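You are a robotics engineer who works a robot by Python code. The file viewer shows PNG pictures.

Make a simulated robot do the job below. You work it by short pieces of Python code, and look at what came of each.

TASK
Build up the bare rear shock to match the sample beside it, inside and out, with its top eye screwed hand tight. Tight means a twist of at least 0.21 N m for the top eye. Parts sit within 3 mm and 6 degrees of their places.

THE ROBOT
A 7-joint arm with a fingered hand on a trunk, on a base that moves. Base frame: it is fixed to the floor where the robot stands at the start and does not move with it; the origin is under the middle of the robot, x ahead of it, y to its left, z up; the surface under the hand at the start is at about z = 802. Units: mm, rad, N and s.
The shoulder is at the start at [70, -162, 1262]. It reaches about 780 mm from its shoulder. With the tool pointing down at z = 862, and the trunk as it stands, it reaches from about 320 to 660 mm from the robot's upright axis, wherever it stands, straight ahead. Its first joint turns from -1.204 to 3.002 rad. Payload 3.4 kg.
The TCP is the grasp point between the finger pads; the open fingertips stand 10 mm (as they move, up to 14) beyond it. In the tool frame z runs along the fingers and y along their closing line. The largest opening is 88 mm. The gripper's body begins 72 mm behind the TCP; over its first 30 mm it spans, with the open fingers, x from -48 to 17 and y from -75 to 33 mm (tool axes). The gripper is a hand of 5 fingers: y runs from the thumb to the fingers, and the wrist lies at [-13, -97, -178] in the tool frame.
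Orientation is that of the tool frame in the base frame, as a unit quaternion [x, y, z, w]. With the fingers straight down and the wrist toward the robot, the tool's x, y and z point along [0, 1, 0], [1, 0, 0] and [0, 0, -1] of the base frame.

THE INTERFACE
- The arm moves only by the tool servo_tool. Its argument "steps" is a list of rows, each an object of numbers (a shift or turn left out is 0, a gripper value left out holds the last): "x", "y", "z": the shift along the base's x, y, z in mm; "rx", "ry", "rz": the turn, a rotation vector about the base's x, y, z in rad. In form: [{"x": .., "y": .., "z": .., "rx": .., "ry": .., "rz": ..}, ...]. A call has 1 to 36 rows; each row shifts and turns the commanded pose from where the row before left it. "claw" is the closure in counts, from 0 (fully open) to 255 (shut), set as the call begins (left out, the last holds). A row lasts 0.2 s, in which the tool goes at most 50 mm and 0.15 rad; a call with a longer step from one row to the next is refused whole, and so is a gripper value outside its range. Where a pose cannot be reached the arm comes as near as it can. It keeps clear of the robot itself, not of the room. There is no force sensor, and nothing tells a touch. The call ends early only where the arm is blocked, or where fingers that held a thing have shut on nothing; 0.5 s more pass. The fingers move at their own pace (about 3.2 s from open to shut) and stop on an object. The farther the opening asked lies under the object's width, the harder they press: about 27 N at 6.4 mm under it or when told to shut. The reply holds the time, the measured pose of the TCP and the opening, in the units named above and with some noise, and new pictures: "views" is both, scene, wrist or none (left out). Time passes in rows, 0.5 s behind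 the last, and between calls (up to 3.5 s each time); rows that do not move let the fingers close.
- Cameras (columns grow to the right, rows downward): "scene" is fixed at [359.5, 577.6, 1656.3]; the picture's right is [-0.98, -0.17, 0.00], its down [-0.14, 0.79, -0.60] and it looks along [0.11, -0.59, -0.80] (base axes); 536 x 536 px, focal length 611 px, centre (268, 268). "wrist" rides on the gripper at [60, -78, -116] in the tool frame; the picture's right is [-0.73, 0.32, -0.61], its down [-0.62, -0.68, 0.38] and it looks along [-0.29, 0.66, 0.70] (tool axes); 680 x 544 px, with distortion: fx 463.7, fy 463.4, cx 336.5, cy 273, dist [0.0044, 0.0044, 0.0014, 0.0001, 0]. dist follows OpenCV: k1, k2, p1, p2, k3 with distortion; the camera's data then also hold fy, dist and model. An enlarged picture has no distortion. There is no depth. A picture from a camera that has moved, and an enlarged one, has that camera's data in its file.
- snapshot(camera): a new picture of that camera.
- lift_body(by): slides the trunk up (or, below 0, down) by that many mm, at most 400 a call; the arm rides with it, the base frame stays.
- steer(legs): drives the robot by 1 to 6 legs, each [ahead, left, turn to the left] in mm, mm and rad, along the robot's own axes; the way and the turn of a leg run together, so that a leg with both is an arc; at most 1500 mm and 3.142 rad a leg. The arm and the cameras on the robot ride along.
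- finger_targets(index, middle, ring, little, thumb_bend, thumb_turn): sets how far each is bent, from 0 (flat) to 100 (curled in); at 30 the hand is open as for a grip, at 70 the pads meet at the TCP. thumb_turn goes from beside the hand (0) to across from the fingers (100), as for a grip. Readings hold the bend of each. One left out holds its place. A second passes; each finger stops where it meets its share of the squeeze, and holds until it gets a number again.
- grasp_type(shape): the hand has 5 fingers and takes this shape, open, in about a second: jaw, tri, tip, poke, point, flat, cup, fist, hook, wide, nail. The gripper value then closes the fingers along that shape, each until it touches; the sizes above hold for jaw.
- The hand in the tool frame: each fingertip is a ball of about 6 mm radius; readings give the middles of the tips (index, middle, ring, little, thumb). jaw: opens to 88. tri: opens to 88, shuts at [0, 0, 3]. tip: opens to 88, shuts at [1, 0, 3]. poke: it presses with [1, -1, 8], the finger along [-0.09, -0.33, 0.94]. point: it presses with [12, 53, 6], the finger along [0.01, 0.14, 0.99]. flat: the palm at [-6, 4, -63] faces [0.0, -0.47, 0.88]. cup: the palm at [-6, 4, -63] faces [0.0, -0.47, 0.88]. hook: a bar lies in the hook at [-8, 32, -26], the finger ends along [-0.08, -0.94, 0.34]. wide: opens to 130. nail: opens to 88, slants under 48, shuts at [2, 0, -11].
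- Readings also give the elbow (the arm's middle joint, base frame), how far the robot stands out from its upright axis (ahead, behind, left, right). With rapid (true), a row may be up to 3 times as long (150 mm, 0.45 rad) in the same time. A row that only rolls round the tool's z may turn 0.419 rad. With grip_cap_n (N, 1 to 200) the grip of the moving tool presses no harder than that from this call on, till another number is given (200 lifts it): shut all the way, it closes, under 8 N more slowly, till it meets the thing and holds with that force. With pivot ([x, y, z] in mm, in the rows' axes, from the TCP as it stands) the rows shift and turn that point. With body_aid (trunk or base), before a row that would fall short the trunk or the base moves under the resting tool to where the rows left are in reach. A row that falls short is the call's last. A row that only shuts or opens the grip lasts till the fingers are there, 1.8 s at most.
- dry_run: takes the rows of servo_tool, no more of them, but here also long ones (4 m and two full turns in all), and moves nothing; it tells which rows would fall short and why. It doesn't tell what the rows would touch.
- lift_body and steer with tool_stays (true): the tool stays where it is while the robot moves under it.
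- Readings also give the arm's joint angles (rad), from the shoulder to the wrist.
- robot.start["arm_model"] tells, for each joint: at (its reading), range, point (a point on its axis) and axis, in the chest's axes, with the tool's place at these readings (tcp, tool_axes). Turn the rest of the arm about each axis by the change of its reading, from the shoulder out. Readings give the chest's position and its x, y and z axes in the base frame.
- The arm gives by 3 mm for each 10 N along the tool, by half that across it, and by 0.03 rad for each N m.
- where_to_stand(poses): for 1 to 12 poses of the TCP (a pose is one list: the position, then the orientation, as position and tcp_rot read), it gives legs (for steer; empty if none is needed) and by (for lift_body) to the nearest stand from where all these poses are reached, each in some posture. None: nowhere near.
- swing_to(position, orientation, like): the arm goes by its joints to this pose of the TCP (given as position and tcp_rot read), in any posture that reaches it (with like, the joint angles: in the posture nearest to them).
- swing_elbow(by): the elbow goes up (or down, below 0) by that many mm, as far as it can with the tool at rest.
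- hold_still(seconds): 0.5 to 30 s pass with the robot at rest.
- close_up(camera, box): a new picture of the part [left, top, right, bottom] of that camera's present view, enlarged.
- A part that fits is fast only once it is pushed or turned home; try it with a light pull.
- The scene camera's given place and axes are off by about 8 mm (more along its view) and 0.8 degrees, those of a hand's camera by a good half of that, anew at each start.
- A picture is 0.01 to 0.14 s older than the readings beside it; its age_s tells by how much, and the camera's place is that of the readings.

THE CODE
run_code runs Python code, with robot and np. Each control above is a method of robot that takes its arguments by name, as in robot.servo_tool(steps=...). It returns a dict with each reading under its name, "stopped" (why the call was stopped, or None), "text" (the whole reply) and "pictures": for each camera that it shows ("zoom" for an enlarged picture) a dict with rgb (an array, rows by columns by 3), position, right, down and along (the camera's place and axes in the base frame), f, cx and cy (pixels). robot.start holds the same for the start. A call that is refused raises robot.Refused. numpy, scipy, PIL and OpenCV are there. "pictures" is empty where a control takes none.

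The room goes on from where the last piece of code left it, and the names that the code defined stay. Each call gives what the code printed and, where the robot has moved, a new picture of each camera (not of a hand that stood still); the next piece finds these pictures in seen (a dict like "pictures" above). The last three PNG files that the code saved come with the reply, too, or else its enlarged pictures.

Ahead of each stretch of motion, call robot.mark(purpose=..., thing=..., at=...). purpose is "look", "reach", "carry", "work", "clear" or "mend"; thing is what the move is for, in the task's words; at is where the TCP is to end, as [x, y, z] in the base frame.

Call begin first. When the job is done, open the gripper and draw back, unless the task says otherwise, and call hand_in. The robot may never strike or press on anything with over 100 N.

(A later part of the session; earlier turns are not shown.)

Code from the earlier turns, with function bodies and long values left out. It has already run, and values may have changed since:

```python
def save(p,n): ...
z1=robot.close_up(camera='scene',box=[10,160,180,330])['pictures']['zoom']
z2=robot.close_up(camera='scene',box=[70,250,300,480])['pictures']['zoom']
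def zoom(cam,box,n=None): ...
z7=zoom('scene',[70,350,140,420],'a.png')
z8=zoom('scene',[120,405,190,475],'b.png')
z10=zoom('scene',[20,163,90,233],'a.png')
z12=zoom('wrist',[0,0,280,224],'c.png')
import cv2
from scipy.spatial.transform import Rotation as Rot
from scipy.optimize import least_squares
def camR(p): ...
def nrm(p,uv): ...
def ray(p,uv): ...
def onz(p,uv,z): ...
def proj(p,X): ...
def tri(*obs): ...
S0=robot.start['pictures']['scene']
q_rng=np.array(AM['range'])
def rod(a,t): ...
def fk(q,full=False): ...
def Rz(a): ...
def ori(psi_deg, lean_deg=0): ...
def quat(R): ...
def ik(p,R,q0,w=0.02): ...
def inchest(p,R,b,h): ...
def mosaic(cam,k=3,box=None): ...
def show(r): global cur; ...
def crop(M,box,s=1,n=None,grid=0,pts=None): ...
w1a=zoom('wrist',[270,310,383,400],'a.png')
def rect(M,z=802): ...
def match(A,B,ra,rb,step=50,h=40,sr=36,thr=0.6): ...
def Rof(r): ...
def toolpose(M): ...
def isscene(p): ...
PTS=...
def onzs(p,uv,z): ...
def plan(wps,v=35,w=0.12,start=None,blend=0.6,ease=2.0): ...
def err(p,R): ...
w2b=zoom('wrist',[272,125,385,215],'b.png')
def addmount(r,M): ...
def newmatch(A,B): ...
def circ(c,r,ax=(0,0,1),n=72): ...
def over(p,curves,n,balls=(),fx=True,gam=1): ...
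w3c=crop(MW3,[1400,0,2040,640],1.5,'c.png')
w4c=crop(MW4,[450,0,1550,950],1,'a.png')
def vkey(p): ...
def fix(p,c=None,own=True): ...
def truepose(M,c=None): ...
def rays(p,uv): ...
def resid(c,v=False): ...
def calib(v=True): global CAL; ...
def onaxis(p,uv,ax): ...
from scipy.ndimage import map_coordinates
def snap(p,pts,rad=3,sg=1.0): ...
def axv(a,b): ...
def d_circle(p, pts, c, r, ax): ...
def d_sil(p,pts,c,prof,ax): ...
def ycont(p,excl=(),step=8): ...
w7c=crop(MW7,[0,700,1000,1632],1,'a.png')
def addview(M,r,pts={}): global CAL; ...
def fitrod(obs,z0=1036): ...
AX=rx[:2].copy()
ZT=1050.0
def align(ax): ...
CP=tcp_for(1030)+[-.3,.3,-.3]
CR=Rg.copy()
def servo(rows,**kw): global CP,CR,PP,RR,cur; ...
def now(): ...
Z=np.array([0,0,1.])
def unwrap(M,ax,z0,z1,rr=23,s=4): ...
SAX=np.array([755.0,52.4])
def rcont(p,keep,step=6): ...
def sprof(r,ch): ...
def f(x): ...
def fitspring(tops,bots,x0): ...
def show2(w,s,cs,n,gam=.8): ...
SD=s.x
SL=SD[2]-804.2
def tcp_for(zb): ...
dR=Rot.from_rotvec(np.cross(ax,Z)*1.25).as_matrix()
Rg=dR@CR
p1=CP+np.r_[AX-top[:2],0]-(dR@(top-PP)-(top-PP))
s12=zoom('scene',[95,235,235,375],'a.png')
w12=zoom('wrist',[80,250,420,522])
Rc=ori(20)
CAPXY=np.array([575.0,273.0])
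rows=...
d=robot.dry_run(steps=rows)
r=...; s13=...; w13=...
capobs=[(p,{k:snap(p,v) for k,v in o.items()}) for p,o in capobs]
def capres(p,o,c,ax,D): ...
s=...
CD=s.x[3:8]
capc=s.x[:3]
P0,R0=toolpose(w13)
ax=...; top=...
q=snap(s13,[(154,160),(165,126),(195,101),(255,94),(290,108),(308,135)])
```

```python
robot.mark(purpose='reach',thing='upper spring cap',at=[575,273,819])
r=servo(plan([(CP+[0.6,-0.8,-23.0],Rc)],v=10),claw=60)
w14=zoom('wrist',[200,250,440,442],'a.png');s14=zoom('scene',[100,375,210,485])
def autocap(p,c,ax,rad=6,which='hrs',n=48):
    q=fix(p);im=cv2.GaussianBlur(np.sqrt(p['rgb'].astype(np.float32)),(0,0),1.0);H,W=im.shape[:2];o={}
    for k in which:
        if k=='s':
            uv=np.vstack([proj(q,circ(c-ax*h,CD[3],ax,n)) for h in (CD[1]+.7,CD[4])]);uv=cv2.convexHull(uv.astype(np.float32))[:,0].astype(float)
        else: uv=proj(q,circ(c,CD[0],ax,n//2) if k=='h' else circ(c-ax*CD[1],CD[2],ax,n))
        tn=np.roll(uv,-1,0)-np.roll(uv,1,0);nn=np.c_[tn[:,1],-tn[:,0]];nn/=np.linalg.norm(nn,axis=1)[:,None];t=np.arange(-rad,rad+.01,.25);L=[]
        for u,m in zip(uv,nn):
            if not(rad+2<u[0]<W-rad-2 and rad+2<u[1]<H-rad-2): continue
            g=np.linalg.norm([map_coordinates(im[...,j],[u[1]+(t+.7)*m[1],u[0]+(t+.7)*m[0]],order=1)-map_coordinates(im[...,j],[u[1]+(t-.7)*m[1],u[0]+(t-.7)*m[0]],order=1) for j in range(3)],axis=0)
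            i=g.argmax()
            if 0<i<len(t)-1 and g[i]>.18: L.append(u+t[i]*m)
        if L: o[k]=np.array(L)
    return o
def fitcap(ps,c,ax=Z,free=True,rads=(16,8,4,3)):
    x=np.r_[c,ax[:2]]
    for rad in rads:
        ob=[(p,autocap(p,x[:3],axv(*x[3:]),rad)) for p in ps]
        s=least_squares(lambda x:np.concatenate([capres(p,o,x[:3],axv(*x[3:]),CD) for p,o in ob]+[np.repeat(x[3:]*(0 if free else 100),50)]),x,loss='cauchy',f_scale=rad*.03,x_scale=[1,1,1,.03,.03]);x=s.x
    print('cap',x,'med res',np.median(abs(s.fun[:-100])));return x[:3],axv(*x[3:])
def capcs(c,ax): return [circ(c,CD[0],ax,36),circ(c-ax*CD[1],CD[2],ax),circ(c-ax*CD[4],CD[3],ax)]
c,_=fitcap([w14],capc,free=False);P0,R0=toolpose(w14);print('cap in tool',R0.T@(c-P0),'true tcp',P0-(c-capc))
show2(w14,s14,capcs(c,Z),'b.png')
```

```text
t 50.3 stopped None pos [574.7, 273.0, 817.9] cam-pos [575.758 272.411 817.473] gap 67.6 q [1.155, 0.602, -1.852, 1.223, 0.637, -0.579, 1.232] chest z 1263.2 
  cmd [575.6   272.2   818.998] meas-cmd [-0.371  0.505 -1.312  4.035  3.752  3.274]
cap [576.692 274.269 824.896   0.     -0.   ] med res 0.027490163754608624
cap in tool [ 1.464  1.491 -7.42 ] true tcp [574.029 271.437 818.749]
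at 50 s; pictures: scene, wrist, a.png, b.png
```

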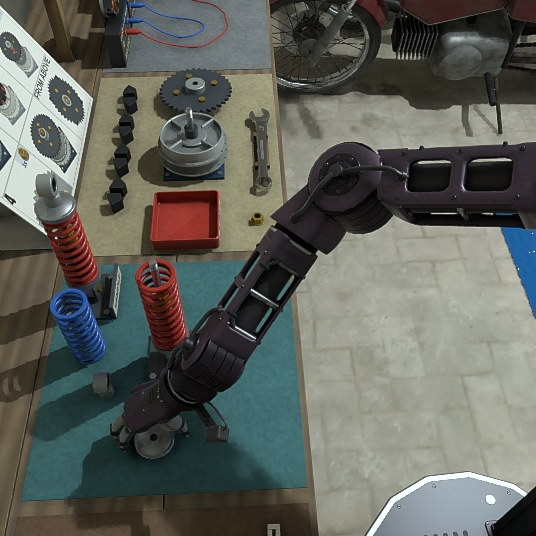

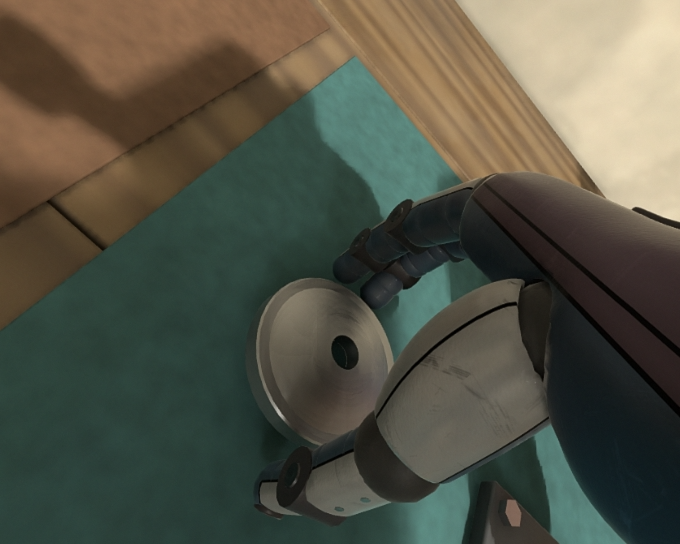

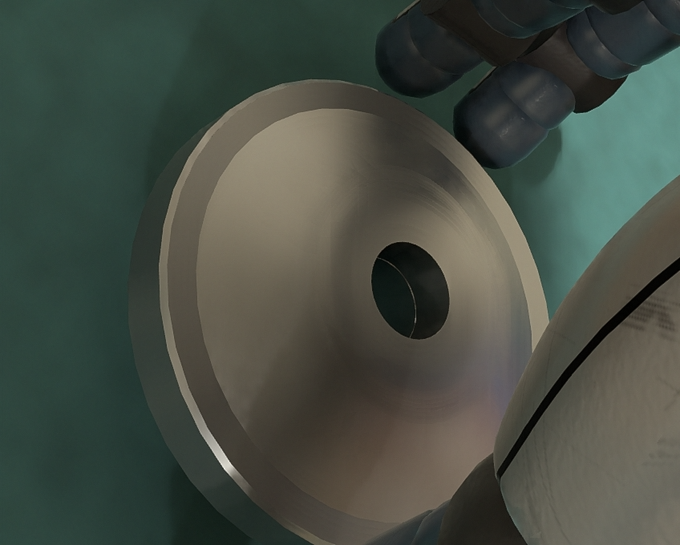

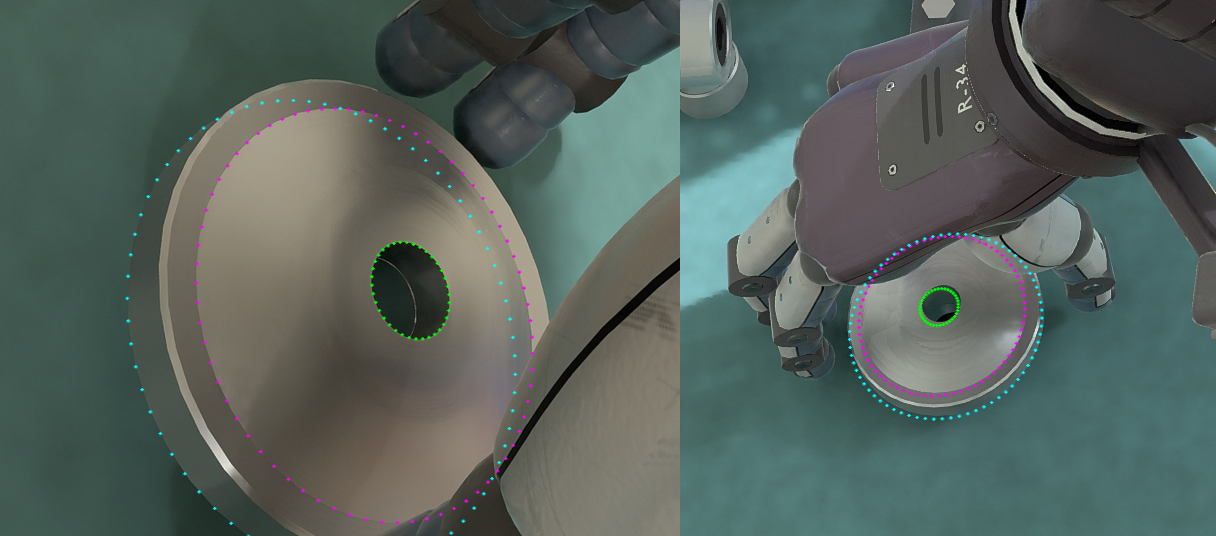

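```python
r=servo([dict(x=.7,y=1.4)]+[{}]*6,claw=132,grip_cap_n=7);print(r['fingertips'])
w15=zoom('wrist',[200,250,440,442],'a.png');s15=zoom('scene',[100,375,210,485])
P0,R0=toolpose(w15);c,ax=fitcap([w15],P0+R0@[0,0,-7.4]);ct=R0.T@(c-P0);print('cap in tool',ct,R0.T@ax)
show2(w15,s15,capcs(c,ax),'b.png')
if 45<r['finger_gap']<58 and np.linalg.norm(ax[:2])<.05 and np.linalg.norm(ct-[0,0,-7.4])<3:
    robot.mark(purpose='carry',thing='upper spring cap',at=[586.7,135.6,1029])
    Rg=Rz(np.radians(8))@align(ax)@R0;tgt=np.r_[AX,ZT+22+10]-Rg@ct
    rows=[dict(z=4),dict(z=9)]+plan([([577,262,1020],Rg),([582,205,1098],Rg),(tgt+[0,0,14],Rg),(tgt,Rg)],start=(CP+[0,0,13],CR),v=28,blend=.45,ease=2.5)
    d=robot.dry_run(steps=rows);print(len(rows),d['text'])
    if 'every row is in reach' in d['text']:
        r=servo(rows);print(r['fingertips'])
        w16=zoom('wrist',[200,250,440,442],'a.png');s16=zoom('scene',[95,205,205,315])
        P0,R0=toolpose(w16);c,ax=fitcap([w16],P0+R0@ct);ct=R0.T@(c-P0);print('cap in tool',ct,R0.T@ax)
        show2(w16,s16,capcs(c,ax),'b.png')
```

```text
t 51.8 stopped None pos [575.2, 274.0, 817.8] cam-pos [575.743 273.901 818.781] gap 50.5 q [1.157, 0.599, -1.852, 1.218, 0.641, -0.579, 1.23] chest z 1263.2 
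  cmd [576.3   273.6   818.998] meas-cmd [-0.828  0.35  -0.708  2.851  2.482  3.09 ]
[[6.7, 32.3, 4.1], [-8.3, 31.0, 3.0], [-21.7, -6.9, -53.0], [-29.5, -7.1, -57.4], [-0.9, -30.9, 2.6]]
cap [575.568 274.974 825.758  -0.001   0.002] med res 0.03285935626280849
cap in tool [ 1.086  0.191 -6.975] [ 0.005 -0.003 -1.   ]
18 every row is in reach
fingertips at the last pose, as now bent (base frame): [[612.0, 156.0, 1071.0], [618.0, 142.0, 1072.0], [592.0, 113.0, 1128.0], [595.0, 105.0, 1132.0], [559.0, 120.0, 1072.0]]
t 55.8 stopped None pos [587.1, 133.8, 1074.5] cam-pos [ 588.585  133.512 1075.387] gap 50.4 q [1.754, 1.143, -1.852, 1.621, 1.426, -0.838, 0.37] chest z 1261.9 
  cmd [ 587.003  134.559 1075.023] meas-cmd [ 0.84  -0.903 -0.08   3.049  1.481 -4.557]
[[6.7, 32.3, 4.1], [-8.3, 31.0, 3.0], [-20.5, -4.1, -54.6], [-31.2, -4.9, -58.9], [-0.9, -30.9, 2.6]]
cap [ 588.187  134.632 1082.282   -0.006    0.012] med res 0.025804270577193904
cap in tool [ 1.235  0.156 -6.885] [ 0.022 -0.002 -1.   ]
at 56 s; pictures: scene, wrist, a.png, b.png
```

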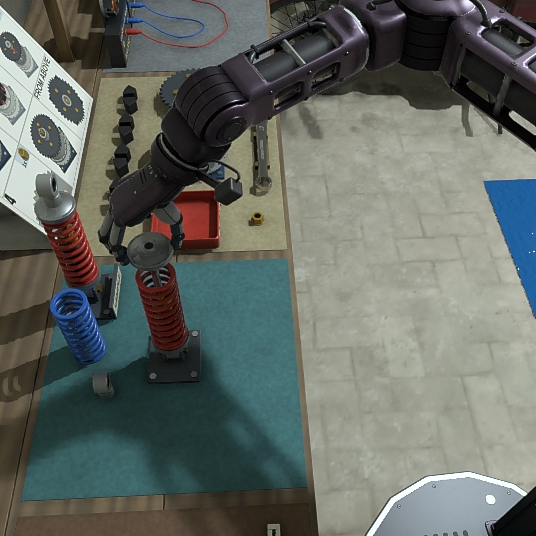

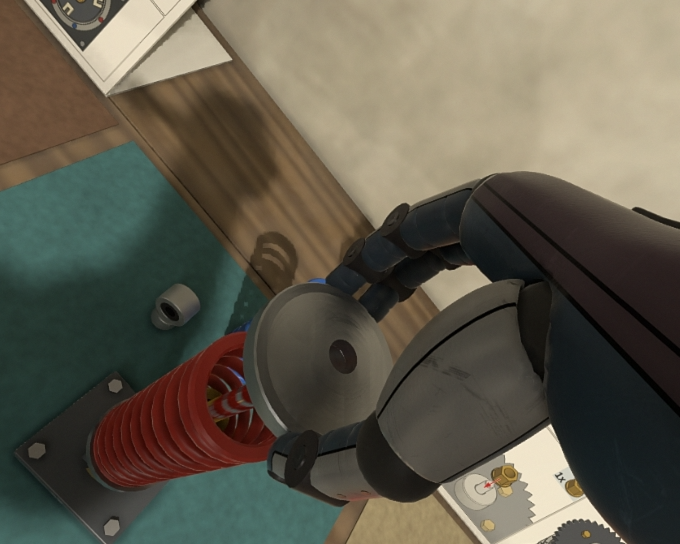

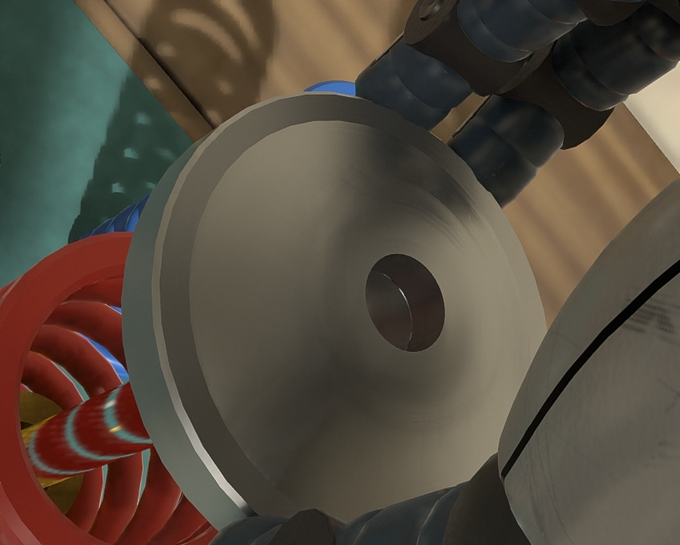

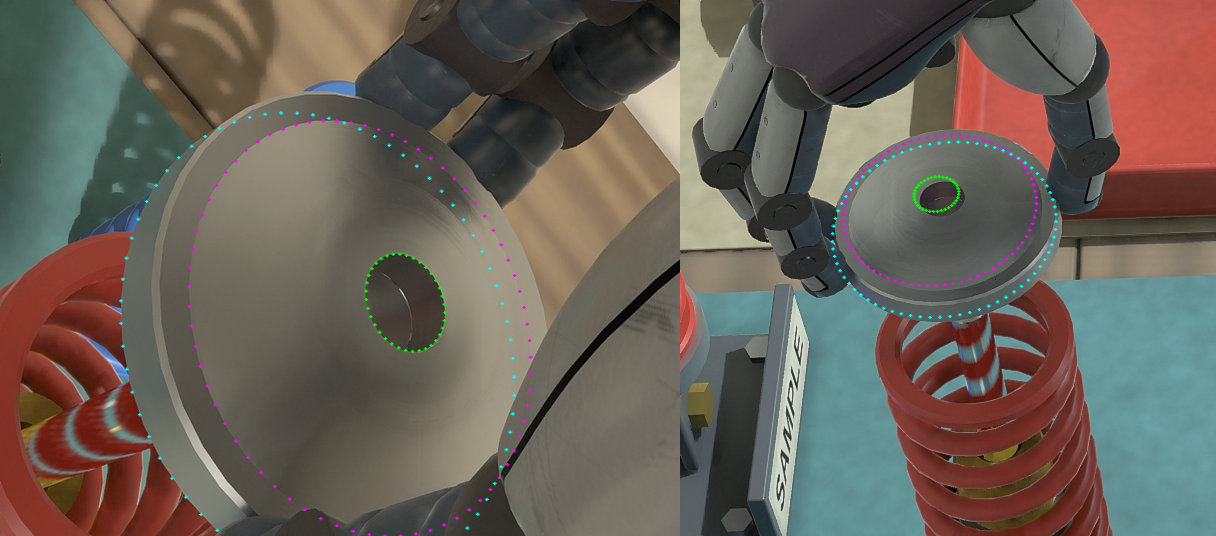

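```python
KP={n:tri(*[(fix(p),uv) for p,uv in PTS[n]])[0] for n in('bolt a','bolt b','bolt c','bush')}
def blob(p,X,r,dark=False):
    q=fix(p);u=proj(q,X)[0];rp=r*q['f']/((X-q['position'])@q['along']);g=cv2.GaussianBlur(p['rgb'].astype(np.float32),(0,0),1.2)
    H,W=g.shape[:2];yy,xx=np.mgrid[:H,:W];dd=np.hypot(xx-u[0],yy-u[1]);col=np.median(g[dd<rp*.4],0)
    m=((np.linalg.norm(g-col,axis=2)<.16*np.linalg.norm(col))&(dd<rp*2)).astype(np.uint8);m=cv2.morphologyEx(m,cv2.MORPH_OPEN,np.ones((5,5),np.uint8))
    n,lab,st,cen=cv2.connectedComponentsWithStats(m);k=lab[int(u[1]),int(u[0])];return cen[k],st[k,4]/rp**2
def localize(names=('bolt a','bolt b','bolt c')):
    W=robot.snapshot(camera='wrist')['pictures']['wrist'];ob=[]
    for n in names:
        u=proj(fix(W),KP[n])[0];x0=float(np.clip(u[0]-56,0,567));y0=float(np.clip(u[1]-45,0,454));p=zoom('wrist',[x0,y0,x0+113,y0+90]);uv,a=blob(p,KP[n],5.5);ob.append((p,uv,KP[n]));print(n,uv,round(a,2))
    return ob
def shifted(p,e):
    q=fix(p);P=toolpose(p)[0];dR=Rot.from_rotvec(e[3:]).as_matrix();q=dict(q);q['position']=P+e[:3]+dR@(q['position']-P)
    for k in('right','down','along'): q[k]=dR@q[k]
    return q
def locres(ob,e):
    out=[e/([1]*3+[.002]*3)]
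    for p,uv,X in ob:
        o,d=ray(shifted(p,e),uv);out.append(np.cross(X-o,d)/.15)
    return np.concatenate(out)
ob=localize();cs_,axs=fitcap([s16],c+[-.5,.5,0],ax,rads=(5,3,3));os_=autocap(s16,cs_,axs,3)
s=least_squares(lambda e:np.r_[locres(ob,e),capres(s16,os_,c+e[:3],ax,CD)/.6],np.zeros(6),x_scale=[1]*3+[.002]*3,loss='soft_l1');print(s.x,s.fun[:15])
ctrue=c+s.x[:3];print('cap top',ctrue,'bottom',ctrue-22*ax,AX)
show2(w16,s16,capcs(ctrue,ax),'b.png')
```

```text
bolt a [355.301 271.853] 2.44
bolt b [220.536 267.933] 2.8
bolt c [358.192 443.677] 2.75
cap [ 586.531  135.449 1081.763   -0.005    0.012] med res 0.05112064419260709
[-1.66   0.757 -0.62   0.001  0.     0.001] [-1.66   0.757 -0.62   0.414  0.244  0.331  0.079  0.239  0.041  0.316 -0.947  0.022 -0.551  0.371 -0.169]
cap top [ 586.527  135.388 1081.662] bottom [ 586.654  135.115 1059.664] [586.69  135.586]
at 56 s; pictures: b.png
```

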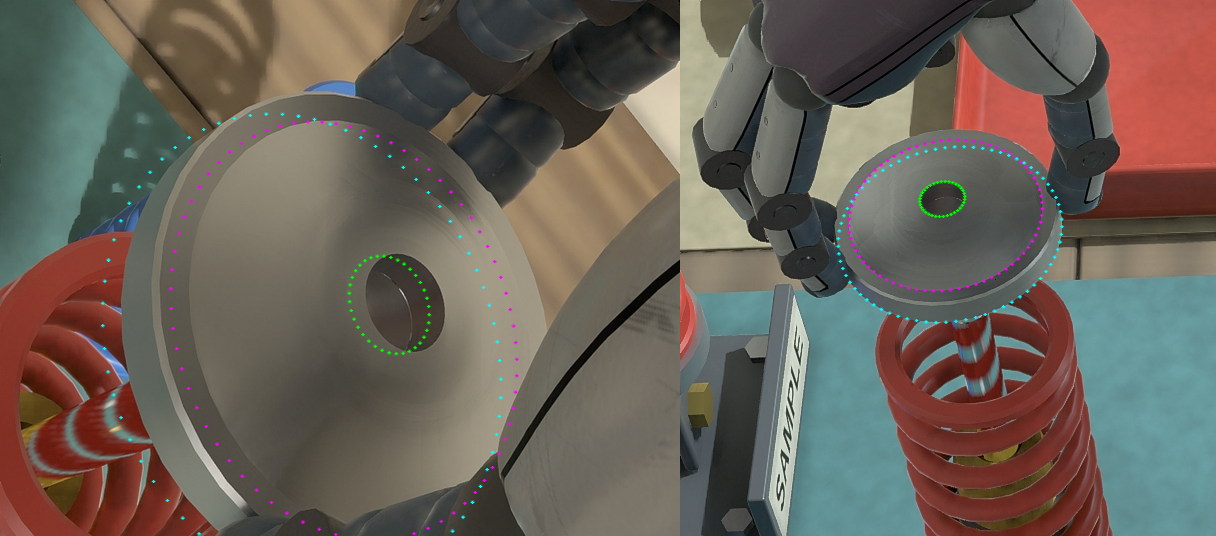

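```python
Rg=align(ax)@CR;p1=CP+[.1,.3,0]
r=servo(plan([(p1-[0,0,7],Rg),(p1-[0,0,45.6],Rg)],v=5,ease=2));print(r['fingertips'])
w17=zoom('wrist',[200,250,440,442],'a.png');s17=zoom('scene',[100,220,210,330])
P0,R0=toolpose(w17);c,ax=fitcap([w17],P0+R0@ct);print('cap in tool',R0.T@(c-P0),R0.T@ax)
c,ax=fitcap([s17],np.r_[AX,1036.2],rads=(6,4,3,3))
show2(w17,s17,capcs(np.r_[AX,1036.2],Z),'b.png')
cS,_=fitcap([z10],np.r_[SAX,1036.2],free=False,rads=(10,6,4,3));over(z10,capcs(cS,Z),'c.png')
```

```text
t 58.5 stopped None pos [587.4, 135.7, 1030.8] cam-pos [ 586.236  133.486 1030.611] gap 52.9 q [1.648, 1.134, -1.864, 1.599, 1.372, -0.728, 0.396] chest z 1261.7 
  cmd [ 587.103  134.861 1029.422] meas-cmd [-0.285 -0.268  1.283  0.263 -3.039 -3.639]
[[6.3, 31.4, 3.9], [-6.6, 32.0, 4.3], [-20.5, -4.1, -54.6], [-31.2, -4.9, -58.9], [0.8, -30.7, 3.0]]
cap [ 586.124  134.668 1037.419   -0.001   -0.001] med res 0.02925327586725536
cap in tool [ 1.215  0.46  -6.787] [ 0.017 -0.001 -1.   ]
cap [ 585.998  135.811 1038.318    0.002    0.002] med res 0.0650763272370648
cap [ 754.912   53.184 1037.869   -0.       0.   ] med res 0.041028465005564715
at 59 s; pictures: scene, wrist, a.png, b.png, c.png
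```

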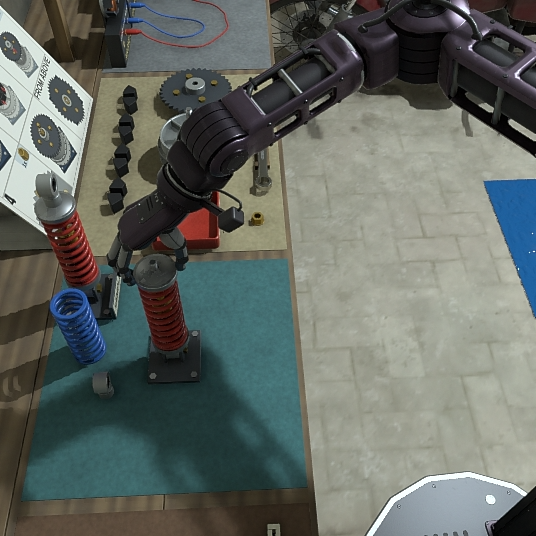

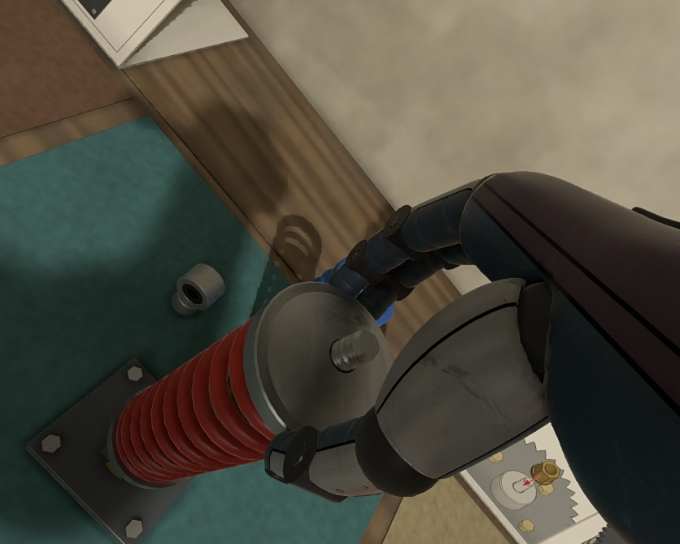

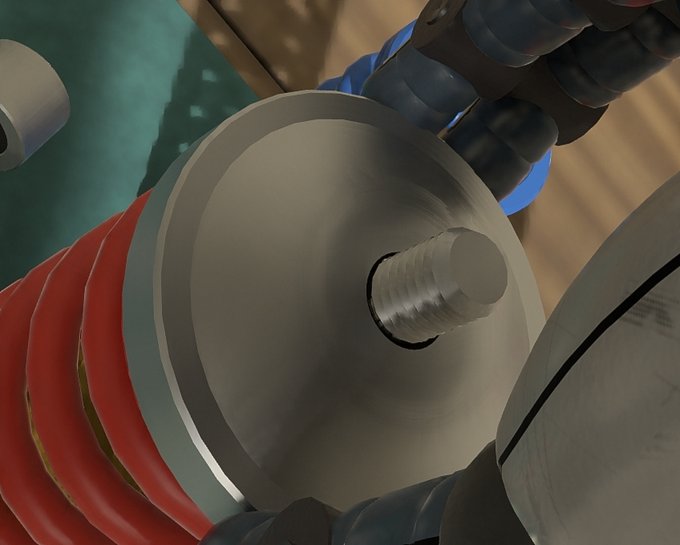

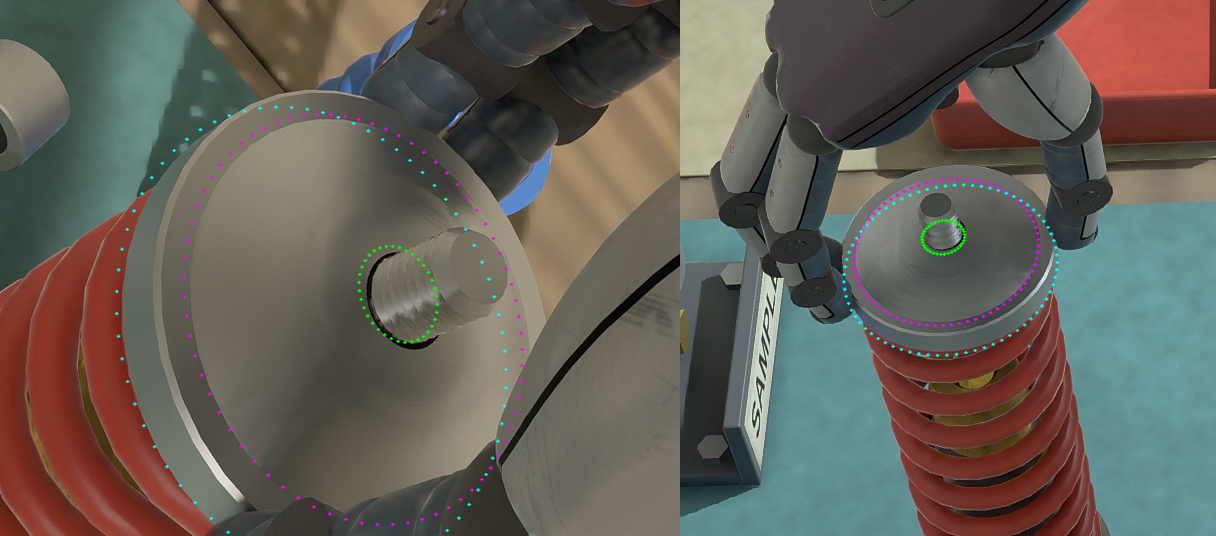

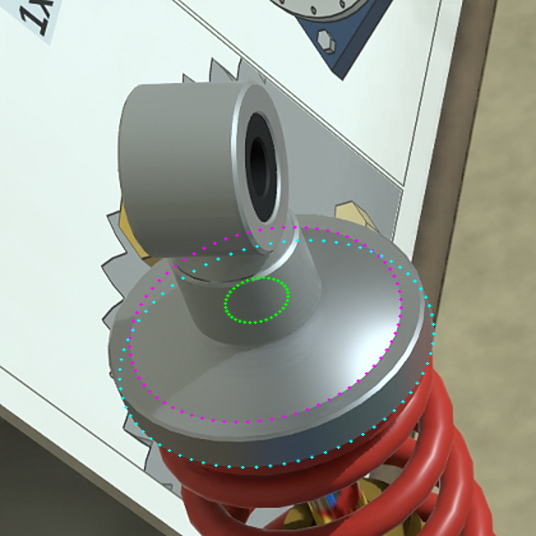

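```python
eyeobs=[
(z7,dict(ring=[(173,240),(180,188),(230,170),(270,167),(300,185),(178,305),(215,332),(260,329)],b=[(294,194),(286,240),(294,294),(302,245)],sh=[(225,353),(245,372),(275,378),(310,366),(333,335),(332,295)])),
(w1a,dict(ring=[(290,205),(310,180),(340,173),(385,185),(420,210),(434,240),(420,285),(400,328),(365,342)],b=[(288,282),(300,268),(330,267),(362,283),(377,308),(366,323),(340,326),(305,311)],sh=[(250,237),(222,256),(211,288),(222,325),(255,351),(290,346)])),
(w3c,dict(ring=[(193,400),(210,340),(280,281),(350,251),(410,263),(450,300),(462,350)],b=[(231,400),(255,350),(305,328),(355,345),(376,395),(355,450),(305,474),(252,457)],sh=[(160,510),(134,562),(160,603),(205,627),(245,633),(280,612)])),
(w4c,dict(ring=[(473,165),(490,118),(530,97),(570,87),(605,105),(626,145)],b=[(493,172),(503,139),(528,128),(555,141),(567,178),(556,210),(533,220),(505,206)],sh=[(450,205),(430,240)])),
(w7c,dict(ring=[(575,202),(610,188),(640,203),(660,235),(661,272),(630,296),(538,240)],b=[(550,250),(562,236),(585,251),(597,283),(585,297),(561,281)],sh=[(520,270),(518,295),(535,316),(560,322)]))]
eyeobs=[(p,{k:snap(p,v) for k,v in o.items()}) for p,o in eyeobs]
# eye frame: origin ring centre, x bore axis, z up.  D: R, half width, bush r, shank r, depth
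def eyeres(q,o,c,Re,D):
    e=Re[:,0];u=Re[:,2];out=[];sg=np.sign((q['position']-c)@e)
    if 'ring' in o: out.append(d_cyl(q,o['ring'],c,[(-D[1],D[0]-.8),(-D[1]+.8,D[0]),(D[1]-.8,D[0]),(D[1],D[0]-.8)],e))
    if 'b' in o: out.append(d_cyl(q,o['b'],c,[(sg*D[1],D[2])],e))
    if 'sh' in o: out.append(d_cyl(q,o['sh'],c,[(-D[4],D[3]-.5),(-D[4]+.5,D[3]),(-15,D[3])],u))
    return np.concatenate(out)
def hull(q,c,prof,ax,n=120): return cv2.convexHull(np.vstack([proj(q,circ(c+ax*h,r,ax,n)) for h,r in prof]).astype(np.float32),returnPoints=False)[:,0],np.vstack([proj(q,circ(c+ax*h,r,ax,n)) for h,r in prof])
def d_cyl(q,pts,c,prof,ax):
    i,uv=hull(q,c,prof,ax);H=uv[i];t=np.roll(H,-1,0)-H;L=np.linalg.norm(t,axis=1);k=L>1e-3;n=np.c_[t[k,1],-t[k,0]]/L[k,None];H=H[k]
    if ((H-H.mean(0))*n).sum()<0: n=-n
    return (np.array(pts)@n.T-(H*n).sum(1)).max(1)*((c-q['position'])@q['along'])/q['f']
s=least_squares(lambda x:np.concatenate([eyeres(fix(p),o,x[:3],Rz(x[3]),x[4:]) for p,o in eyeobs]),[672,211,837.5,.3,14,10,9,11,33.5],loss='soft_l1',f_scale=.15,diff_step=1e-5,x_scale=[1,1,1,.05,1,1,1,1,1])
print(s.x,np.degrees(s.x[3]),s.fun.std());EC=s.x[:3];EY=s.x[3];ED=s.x[4:]
def eyecs(c,Re): return [circ(c+Re[:,0]*(ED[1]-.8),ED[0],Re[:,0]),circ(c-Re[:,0]*(ED[1]-.8),ED[0],Re[:,0]),circ(c-Re[:,2]*(ED[4]-.5),ED[3],Re[:,2])]
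show2(w1a,z7,eyecs(EC,Rz(EY)),'a.png')
o={k:snap(z10,v) for k,v in dict(ring=[(119,150),(128,98),(180,82),(235,80),(275,105),(288,170),(124,205),(200,256)],b=[(260,111),(246,160),(262,222),(277,170)],sh=[(180,290),(200,330),(245,346),(295,330),(320,292),(308,245)]).items()}
s=least_squares(lambda x:np.r_[eyeres(fix(z10),o,x[:3],Rz(x[3]),ED),(x[:2]-cS[:2])*2],np.r_[cS[:2],1071,.24],loss='soft_l1',f_scale=.15,diff_step=1e-5,x_scale=[1,1,1,.05]);print('sample eye',s.x,np.degrees(s.x[3]),s.x[2]-cS[2]);over(z10,eyecs(s.x[:3],Rz(s.x[3])),'b.png')
v=KP['bolt a']-KP['bolt b'];print('stand yaw',np.degrees(np.arctan2(v[1],v[0])))
q=snap(z1,[(126,460),(140,428),(170,409),(205,405),(232,418)]);
BAX=onz(fix(z1),(185,453),954)[:2];print('blue',BAX,onz(fix(z12),(121,235),806),onz(fix(z12),(183,10),953))
show2(w7c,z2,[circ(np.r_[BAX,952],26),circ(np.r_[BAX,806],26)],'c.png')
```

```text
[672.472 211.981 837.294   0.285  14.962   9.827   9.389  11.529  32.898] 16.34549732895797 0.12271702652149513
sample eye [ 754.924   53.198 1070.818    0.219] 12.559761200791966 32.94888909269207
stand yaw 13.463876418773426
blue [713.396 158.307] [726.157 150.594 806.   ] [704.851 139.743 953.   ]
at 59 s; pictures: a.png, b.png, c.png
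```

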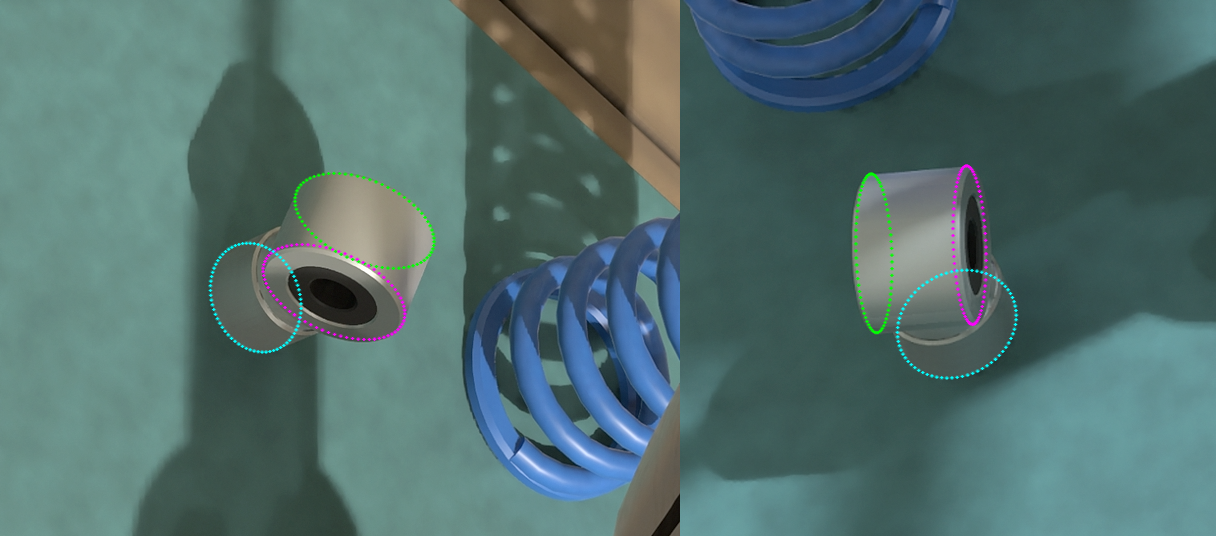

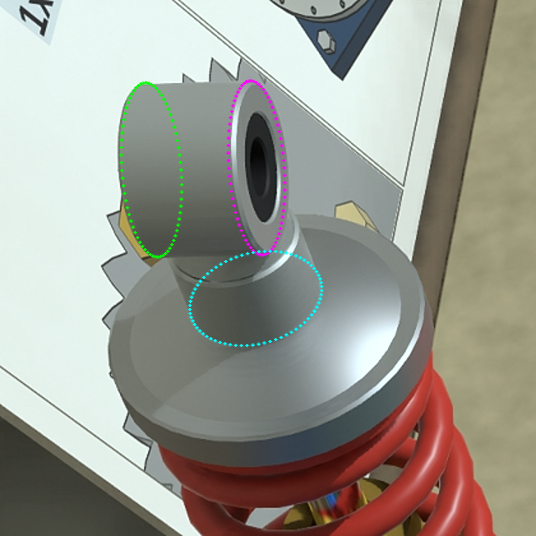

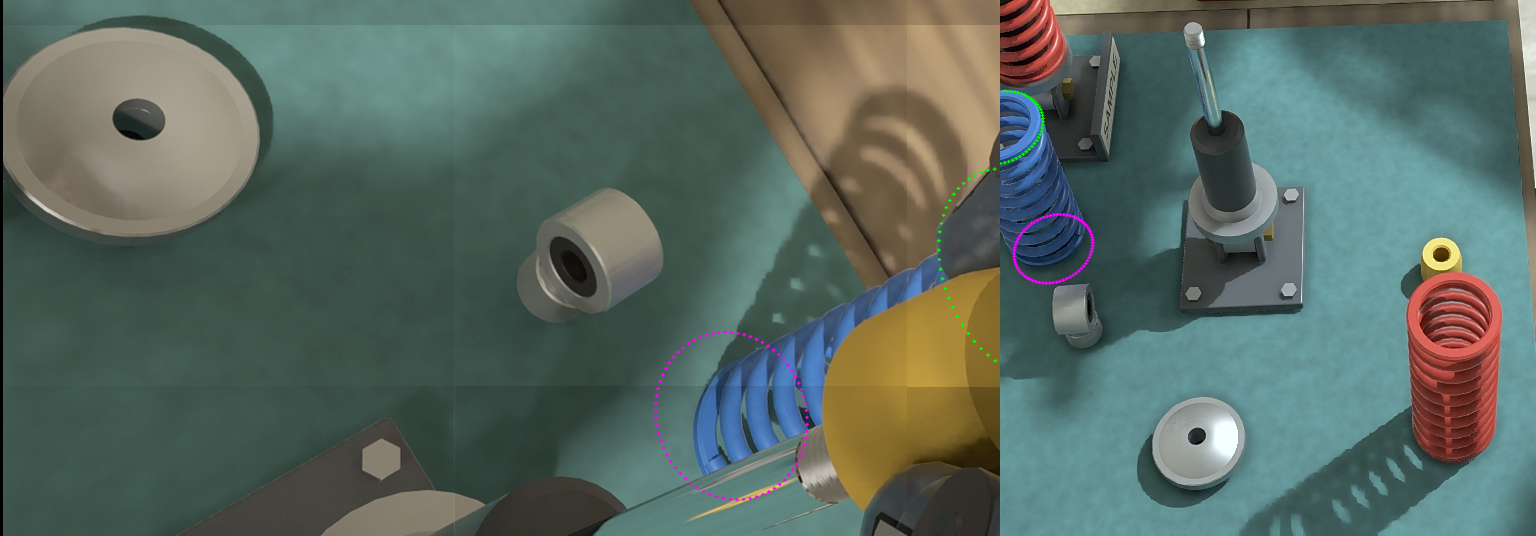

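```python
BAX=np.array([728,143.])
def margin(q): return np.minimum(q-q_rng[:,0],q_rng[:,1]-q).min()
uu=np.array([.970,.245]);vv=np.array([-.245,.970]);qn=np.array(cur['joint angles'])
print('edge u',[onz(fix(S0),uv,803)[:2]@uu for uv in [(287,250),(300,365),(316,500)]],'base u,v',np.array([-40,266.4])@uu,np.array([-40,266.4])@vv)
for u,v,hd in [(95,270,.55),(95,270,.8),(95,330,.6),(95,230,.8),(95,200,1.0),(95,270,1.0),(115,270,.6)]:
    b=np.r_[u*uu+v*vv,hd];print(u,v,b)
    for h in (1200,1262,1320):
        q=qn.copy()
        for p,ps in (([600,160,1080],0),([650,220,1060],-40),([672,215,980],-73.7),([672.5,212,840],-73.7)):
            q,e=ik(*inchest(p,ori(ps),b,h),q)
            if ps<-70: print('   pick',h,p[2],q,round(e,3),round(margin(q),2))
    for h in [1262,1350,1440]:
        out=[]
        for sg in (1,-1):
            qq=qn.copy();last=None
            for ps in range(30,30+sg*250,sg*15):
                qq,e=ik(*inchest([586.7,135.6,1080],ori(ps),b,h),qq)
                if e>0.01 or margin(qq)<.08: break
                last=ps
            out.append(last)
        print('   screw',h,out)
```

```text
edge u [np.float64(410.0636085352367), np.float64(408.0600133812006), np.float64(405.2717171912267)] base u,v 26.467999999999996 268.20799999999997
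95 270 [ 26.    285.175   0.55 ]
   pick 1200 980 [-1.059  2.555  0.339  1.354  1.768 -1.272  2.323] 0.001 0.01
   pick 1200 840 [-1.152  2.566  0.051  1.549  1.59  -0.598  2.655] 0.457 0.0
   pick 1262 980 [ 1.821  0.711 -2.484  1.291  1.51  -1.371  2.393] 0.001 0.04
   pick 1262 840 [ 1.297  0.636 -2.117  0.907  1.278 -1.279  2.352] 0.0 0.13
   pick 1320 980 [ 1.615  0.702 -2.355  1.18   1.417 -1.336  2.41 ] 0.001 0.08
   pick 1320 840 [ 1.035  0.48  -1.784  0.5    1.09  -1.221  2.175] 0.0 0.19
   screw 1262 [90, -90]
   screw 1350 [105, -120]
   screw 1440 [120, -30]
95 270 [ 26.    285.175   0.8  ]
   pick 1200 980 [-0.796  2.331 -0.043  1.523  1.76  -1.165  2.369] 0.001 0.23
   pick 1200 840 [-1.152  2.287  0.001  1.487  1.596 -0.777  2.604] 0.188 0.0
   pick 1262 980 [-1.009  2.296  0.059  1.465  1.692 -1.095  2.452] 0.001 0.14
   pick 1262 840 [-1.152  2.126  0.     1.562  1.303 -0.57   2.762] 0.573 0.0
   pick 1320 980 [ 1.632  1.122 -2.299  1.363  1.272 -1.388  2.46 ] 0.001 0.03
   pick 1320 840 [ 0.989  0.887 -1.828  0.85   1.159 -1.187  2.368] 0.0 0.23
   screw 1262 [105, -120]
   screw 1350 [135, -135]
   screw 1440 [120, -45]
95 330 [ 11.3   343.375   0.6  ]
   pick 1200 980 [ 2.065  0.956 -2.566  1.382  1.445 -1.414  2.234] 0.04 0.0
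   pick 1200 840 [ 1.487  0.917 -2.188  1.142  1.255 -1.31   2.304] 0.001 0.1
   pick 1262 980 [ 1.815  0.948 -2.415  1.305  1.362 -1.387  2.292] 0.001 0.03
   pick 1262 840 [ 1.226  0.83  -1.987  0.922  1.179 -1.239  2.261] 0.0 0.17
   pick 1320 980 [ 1.574  0.926 -2.253  1.195  1.285 -1.331  2.311] 0.001 0.08
   pick 1320 840 [ 0.973  0.654 -1.672  0.533  1.04  -1.157  2.101] 0.0 0.26
   screw 1262 [90, -105]
   screw 1350 [90, -135]
   screw 1440 [105, -45]
95 230 [ 35.8   246.375   0.8  ]
   pick 1200 980 [-0.852  2.394  0.043  1.528  1.798 -1.203  2.428] 0.001 0.17
   pick 1200 840 [-1.152  2.378  0.001  1.53   1.647 -0.749  2.662] 0.23 0.0
   pick 1262 980 [-1.054  2.369  0.128  1.47   1.733 -1.131  2.507] 0.001 0.1
   pick 1262 840 [-1.152  2.216  0.     1.606  1.356 -0.55   2.818] 0.627 0.0
   pick 1320 980 [ 1.672  1.011 -2.38   1.368  1.357 -1.381  2.536] 0.001 0.03
   pick 1320 840 [ 1.05   0.814 -1.917  0.86   1.21  -1.219  2.433] 0.0 0.19
   screw 1262 [105, -120]
   screw 1350 [150, -120]
   screw 1440 [135, -30]
95 200 [ 43.15  217.275   1.   ]
   pick 1200 980 [-0.655  2.295 -0.243  1.621  1.814 -1.148  2.476] 0.001 0.27
   pick 1200 840 [-1.152  2.193  0.001  1.485  1.658 -0.917  2.661] 0.068 0.0
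   pick 1262 980 [-0.874  2.224 -0.113  1.565  1.728 -1.092  2.569] 0.001 0.28
   pick 1262 840 [-1.152  2.022  0.     1.563  1.376 -0.678  2.801] 0.415 0.0
   pick 1320 980 [-1.13   2.209  0.022  1.467  1.698 -1.015  2.621] 0.001 0.02
   pick 1320 840 [-1.152  1.872  0.     1.589  1.152 -0.527  2.879] 0.817 0.0
   screw 1262 [120, -135]
   screw 1350 [270, -120]
   screw 1440 [150, -60]
95 270 [ 26.    285.175   1.   ]
   pick 1200 980 [-0.504  2.207 -0.449  1.599  1.744 -1.083  2.368] 0.0 0.33
   pick 1200 840 [-1.136  2.045 -0.017  1.397  1.589 -0.952  2.537] 0.001 0.02
   pick 1262 980 [-0.713  2.093 -0.29   1.542  1.63  -1.056  2.469] 0.001 0.36
   pick 1262 840 [-1.152  1.884  0.     1.47   1.312 -0.718  2.686] 0.315 0.0
   pick 1320 980 [ 1.636  1.446 -2.261  1.443  1.18  -1.414  2.442] 0.001 0.0
   pick 1320 840 [ 0.781  1.137 -1.658  0.963  1.169 -1.133  2.419] 0.0 0.28
   screw 1262 [105, -135]
   screw 1350 [120, -150]
   screw 1440 [135, 0]
115 270 [ 45.4   290.075   0.6  ]
   pick 1200 980 [-0.956  2.488  0.24   1.514  1.74  -1.24   2.41 ] 0.001 0.08
   pick 1200 840 [-1.152  2.555  0.001  1.583  1.619 -0.634  2.682] 0.33 0.0
   pick 1262 980 [ 1.892  0.826 -2.532  1.455  1.461 -1.384  2.485] 0.001 0.03
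   pick 1262 840 [ 1.334  0.768 -2.159  1.115  1.244 -1.285  2.48 ] 0.001 0.13
   pick 1320 980 [ 1.667  0.823 -2.392  1.353  1.368 -1.348  2.51 ] 0.001 0.07
   pick 1320 840 [ 1.092  0.664 -1.946  0.836  1.149 -1.23   2.387] 0.0 0.18
   screw 1262 [105, -105]
   screw 1350 [105, -120]
   screw 1440 [120, -30]
at 59 s; pictures: none, as the robot has not moved
```

```python
robot.mark(purpose='clear',thing='upper spring cap',at=[587,136,1080])
r=servo([{}],claw=55)
if r['finger_gap']>64:
    r=servo(plan([(CP+[0,1,52],None)],v=22,ease=1.5))
    robot.mark(purpose='reach',thing='top eye',at=[672,214,840])
    r=robot.steer(legs=[[66,-19,0.2]]);show(r)
    W=robot.snapshot(camera='wrist')['pictures']['wrist'];P,R=toolpose(W);print(P)
    CP=(P+r['position'])/2;CR=Rot.from_matrix([R,Rof(r)]).mean().as_matrix()
s18=zoom('scene',[100,220,210,330],'a.png')
```

```text
t 59.8 stopped None pos [585.9, 133.8, 1028.6] cam-pos [ 585.952  134.397 1029.658] gap 71.4 q [1.646, 1.134, -1.866, 1.6, 1.37, -0.726, 0.398] chest z 1261.7 
  cmd [ 587.103  134.861 1029.422] meas-cmd [-1.177 -0.763 -0.293 -0.206 -0.858 -3.42 ]
t 61.1 stopped None pos [586.5, 137.3, 1080.3] cam-pos [ 586.341  136.745 1081.451] gap 72.2 q [1.733, 1.147, -1.805, 1.62, 1.431, -0.862, 0.363] chest z 1261.7 
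  cmd [ 587.103  135.861 1081.422] meas-cmd [-0.682  1.161 -0.547 -0.914 -1.23  -3.349]
clock: 62.7
position: [670.5, 272.7, 1080.1]
tcp_rot: [0.427, 0.904, 0.002, -0.01]
finger_gap: 72.2
shape: tri
bend: [38.0, 38.0, 95.0, 96.0, 37.0, 98.0]
fingertips: [[7.0, 41.0, 3.7], [-7.0, 40.4, 3.5], [-20.6, -5.7, -46.0], [-30.3, -6.7, -51.8], [-0.5, -40.6, 2.3]]
joint angles: [1.733, 1.147, -1.803, 1.618, 1.436, -0.864, 0.361]
elbow: [429.8, 2.0, 1279.4]
trunk travel left (down, up): [-749.0, 191.0]
robot x, y, heading: [29.8, 278.5, 0.501]
stands out: [624.0, 261.0, 261.0, 500.0]
chest position: [30.7, 275.7, 1262.3]
chest axes: [[0.8773, 0.48, -0.0017], [-0.48, 0.8773, 0.0023], [0.0026, -0.0012, 1.0]]
[ 671.157  274.012 1080.943]
at 63 s; pictures: scene, wrist, a.png
```

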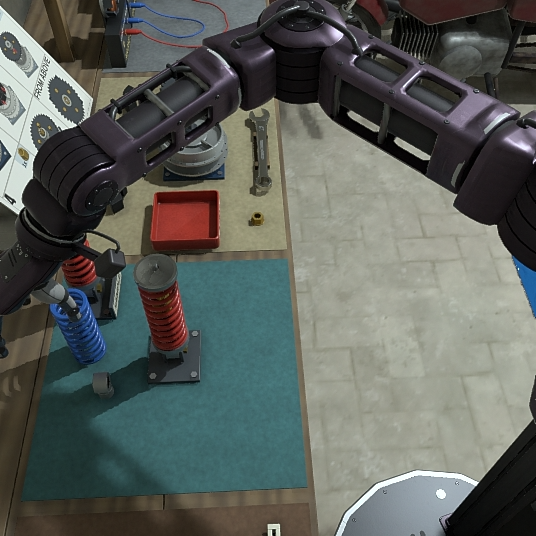

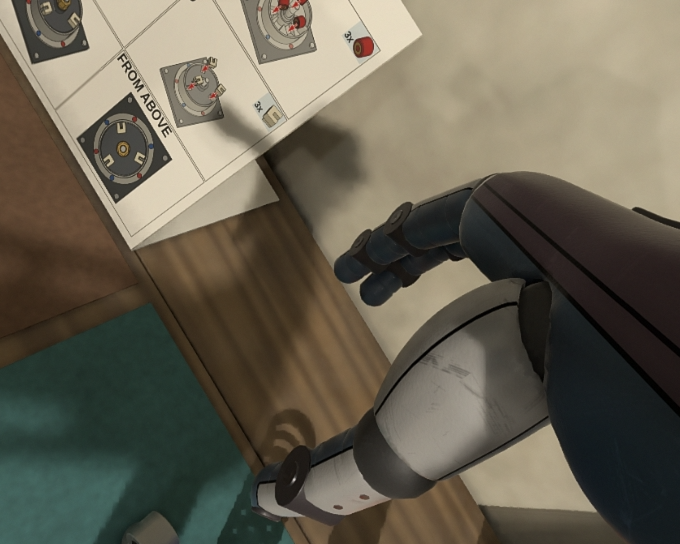

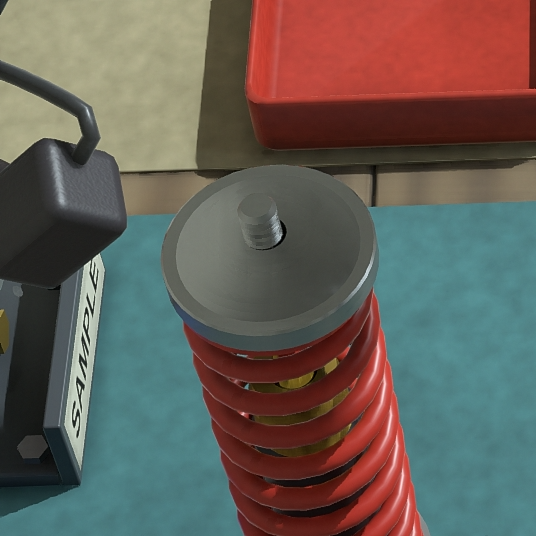

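```python
c,ax=fitcap([s18],np.r_[AX,1037],rads=(6,4,3,3));print('cap z on axis',onaxis(s18,proj(fix(s18),c)[0],AX))
Re=ori(np.degrees(EY),-28);gE=EC-Re@[0,0,3.0]
robot.mark(purpose='reach',thing='top eye',at=gE.round(1).tolist())
pre=gE-Re@[0,0,40]
rows=plan([(gE-Re@[0,0,120]+[0,0,20],Re),(pre,Re)],v=24,w=.11,blend=.6,ease=2.5)
d=robot.dry_run(steps=rows);print(len(rows),d['text'],gE,pre)
if 'every row is in reach' in d['text']:
    r=servo(rows,claw=138);print(r['fingertips'],r['elbow'])
    w19=zoom('wrist',[170,290,400,474],'a.png');s19=zoom('scene',[40,240,260,460],'b.png')
    over(w19,eyecs(EC,Rz(EY)),'c.png',gam=.7)
```

```text
cap [ 586.109  135.342 1037.739    0.001    0.003] med res 0.0628987064282018
cap z on axis [ 586.133  135.297 1037.673]
13 every row is in reach
fingertips at the last pose, as now bent (base frame): [[704.0, 247.0, 869.0], [706.0, 235.0, 875.0], [659.0, 232.0, 926.0], [659.0, 227.0, 935.0], [626.0, 218.0, 873.0]] [672.075 213.333 839.943] [666.79  231.352 875.261]
t 65.7 stopped None pos [664.9, 230.5, 875.1] cam-pos [665.072 231.431 877.017] gap 39.7 q [1.335, 0.841, -2.033, 1.517, 0.503, -1.114, 1.312] chest z 1261.4 
  cmd [666.79  231.355 875.261] meas-cmd [-1.804 -0.389  0.797 -0.556  0.301  5.331]
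[[6.3, 26.1, 3.1], [-7.2, 27.4, 2.9], [-20.6, -5.7, -46.0], [-30.4, -6.6, -51.8], [-0.4, -26.7, 2.8]] [461.7, 85.8, 1196.0]
at 66 s; pictures: scene, wrist, a.png, b.png, c.png
```

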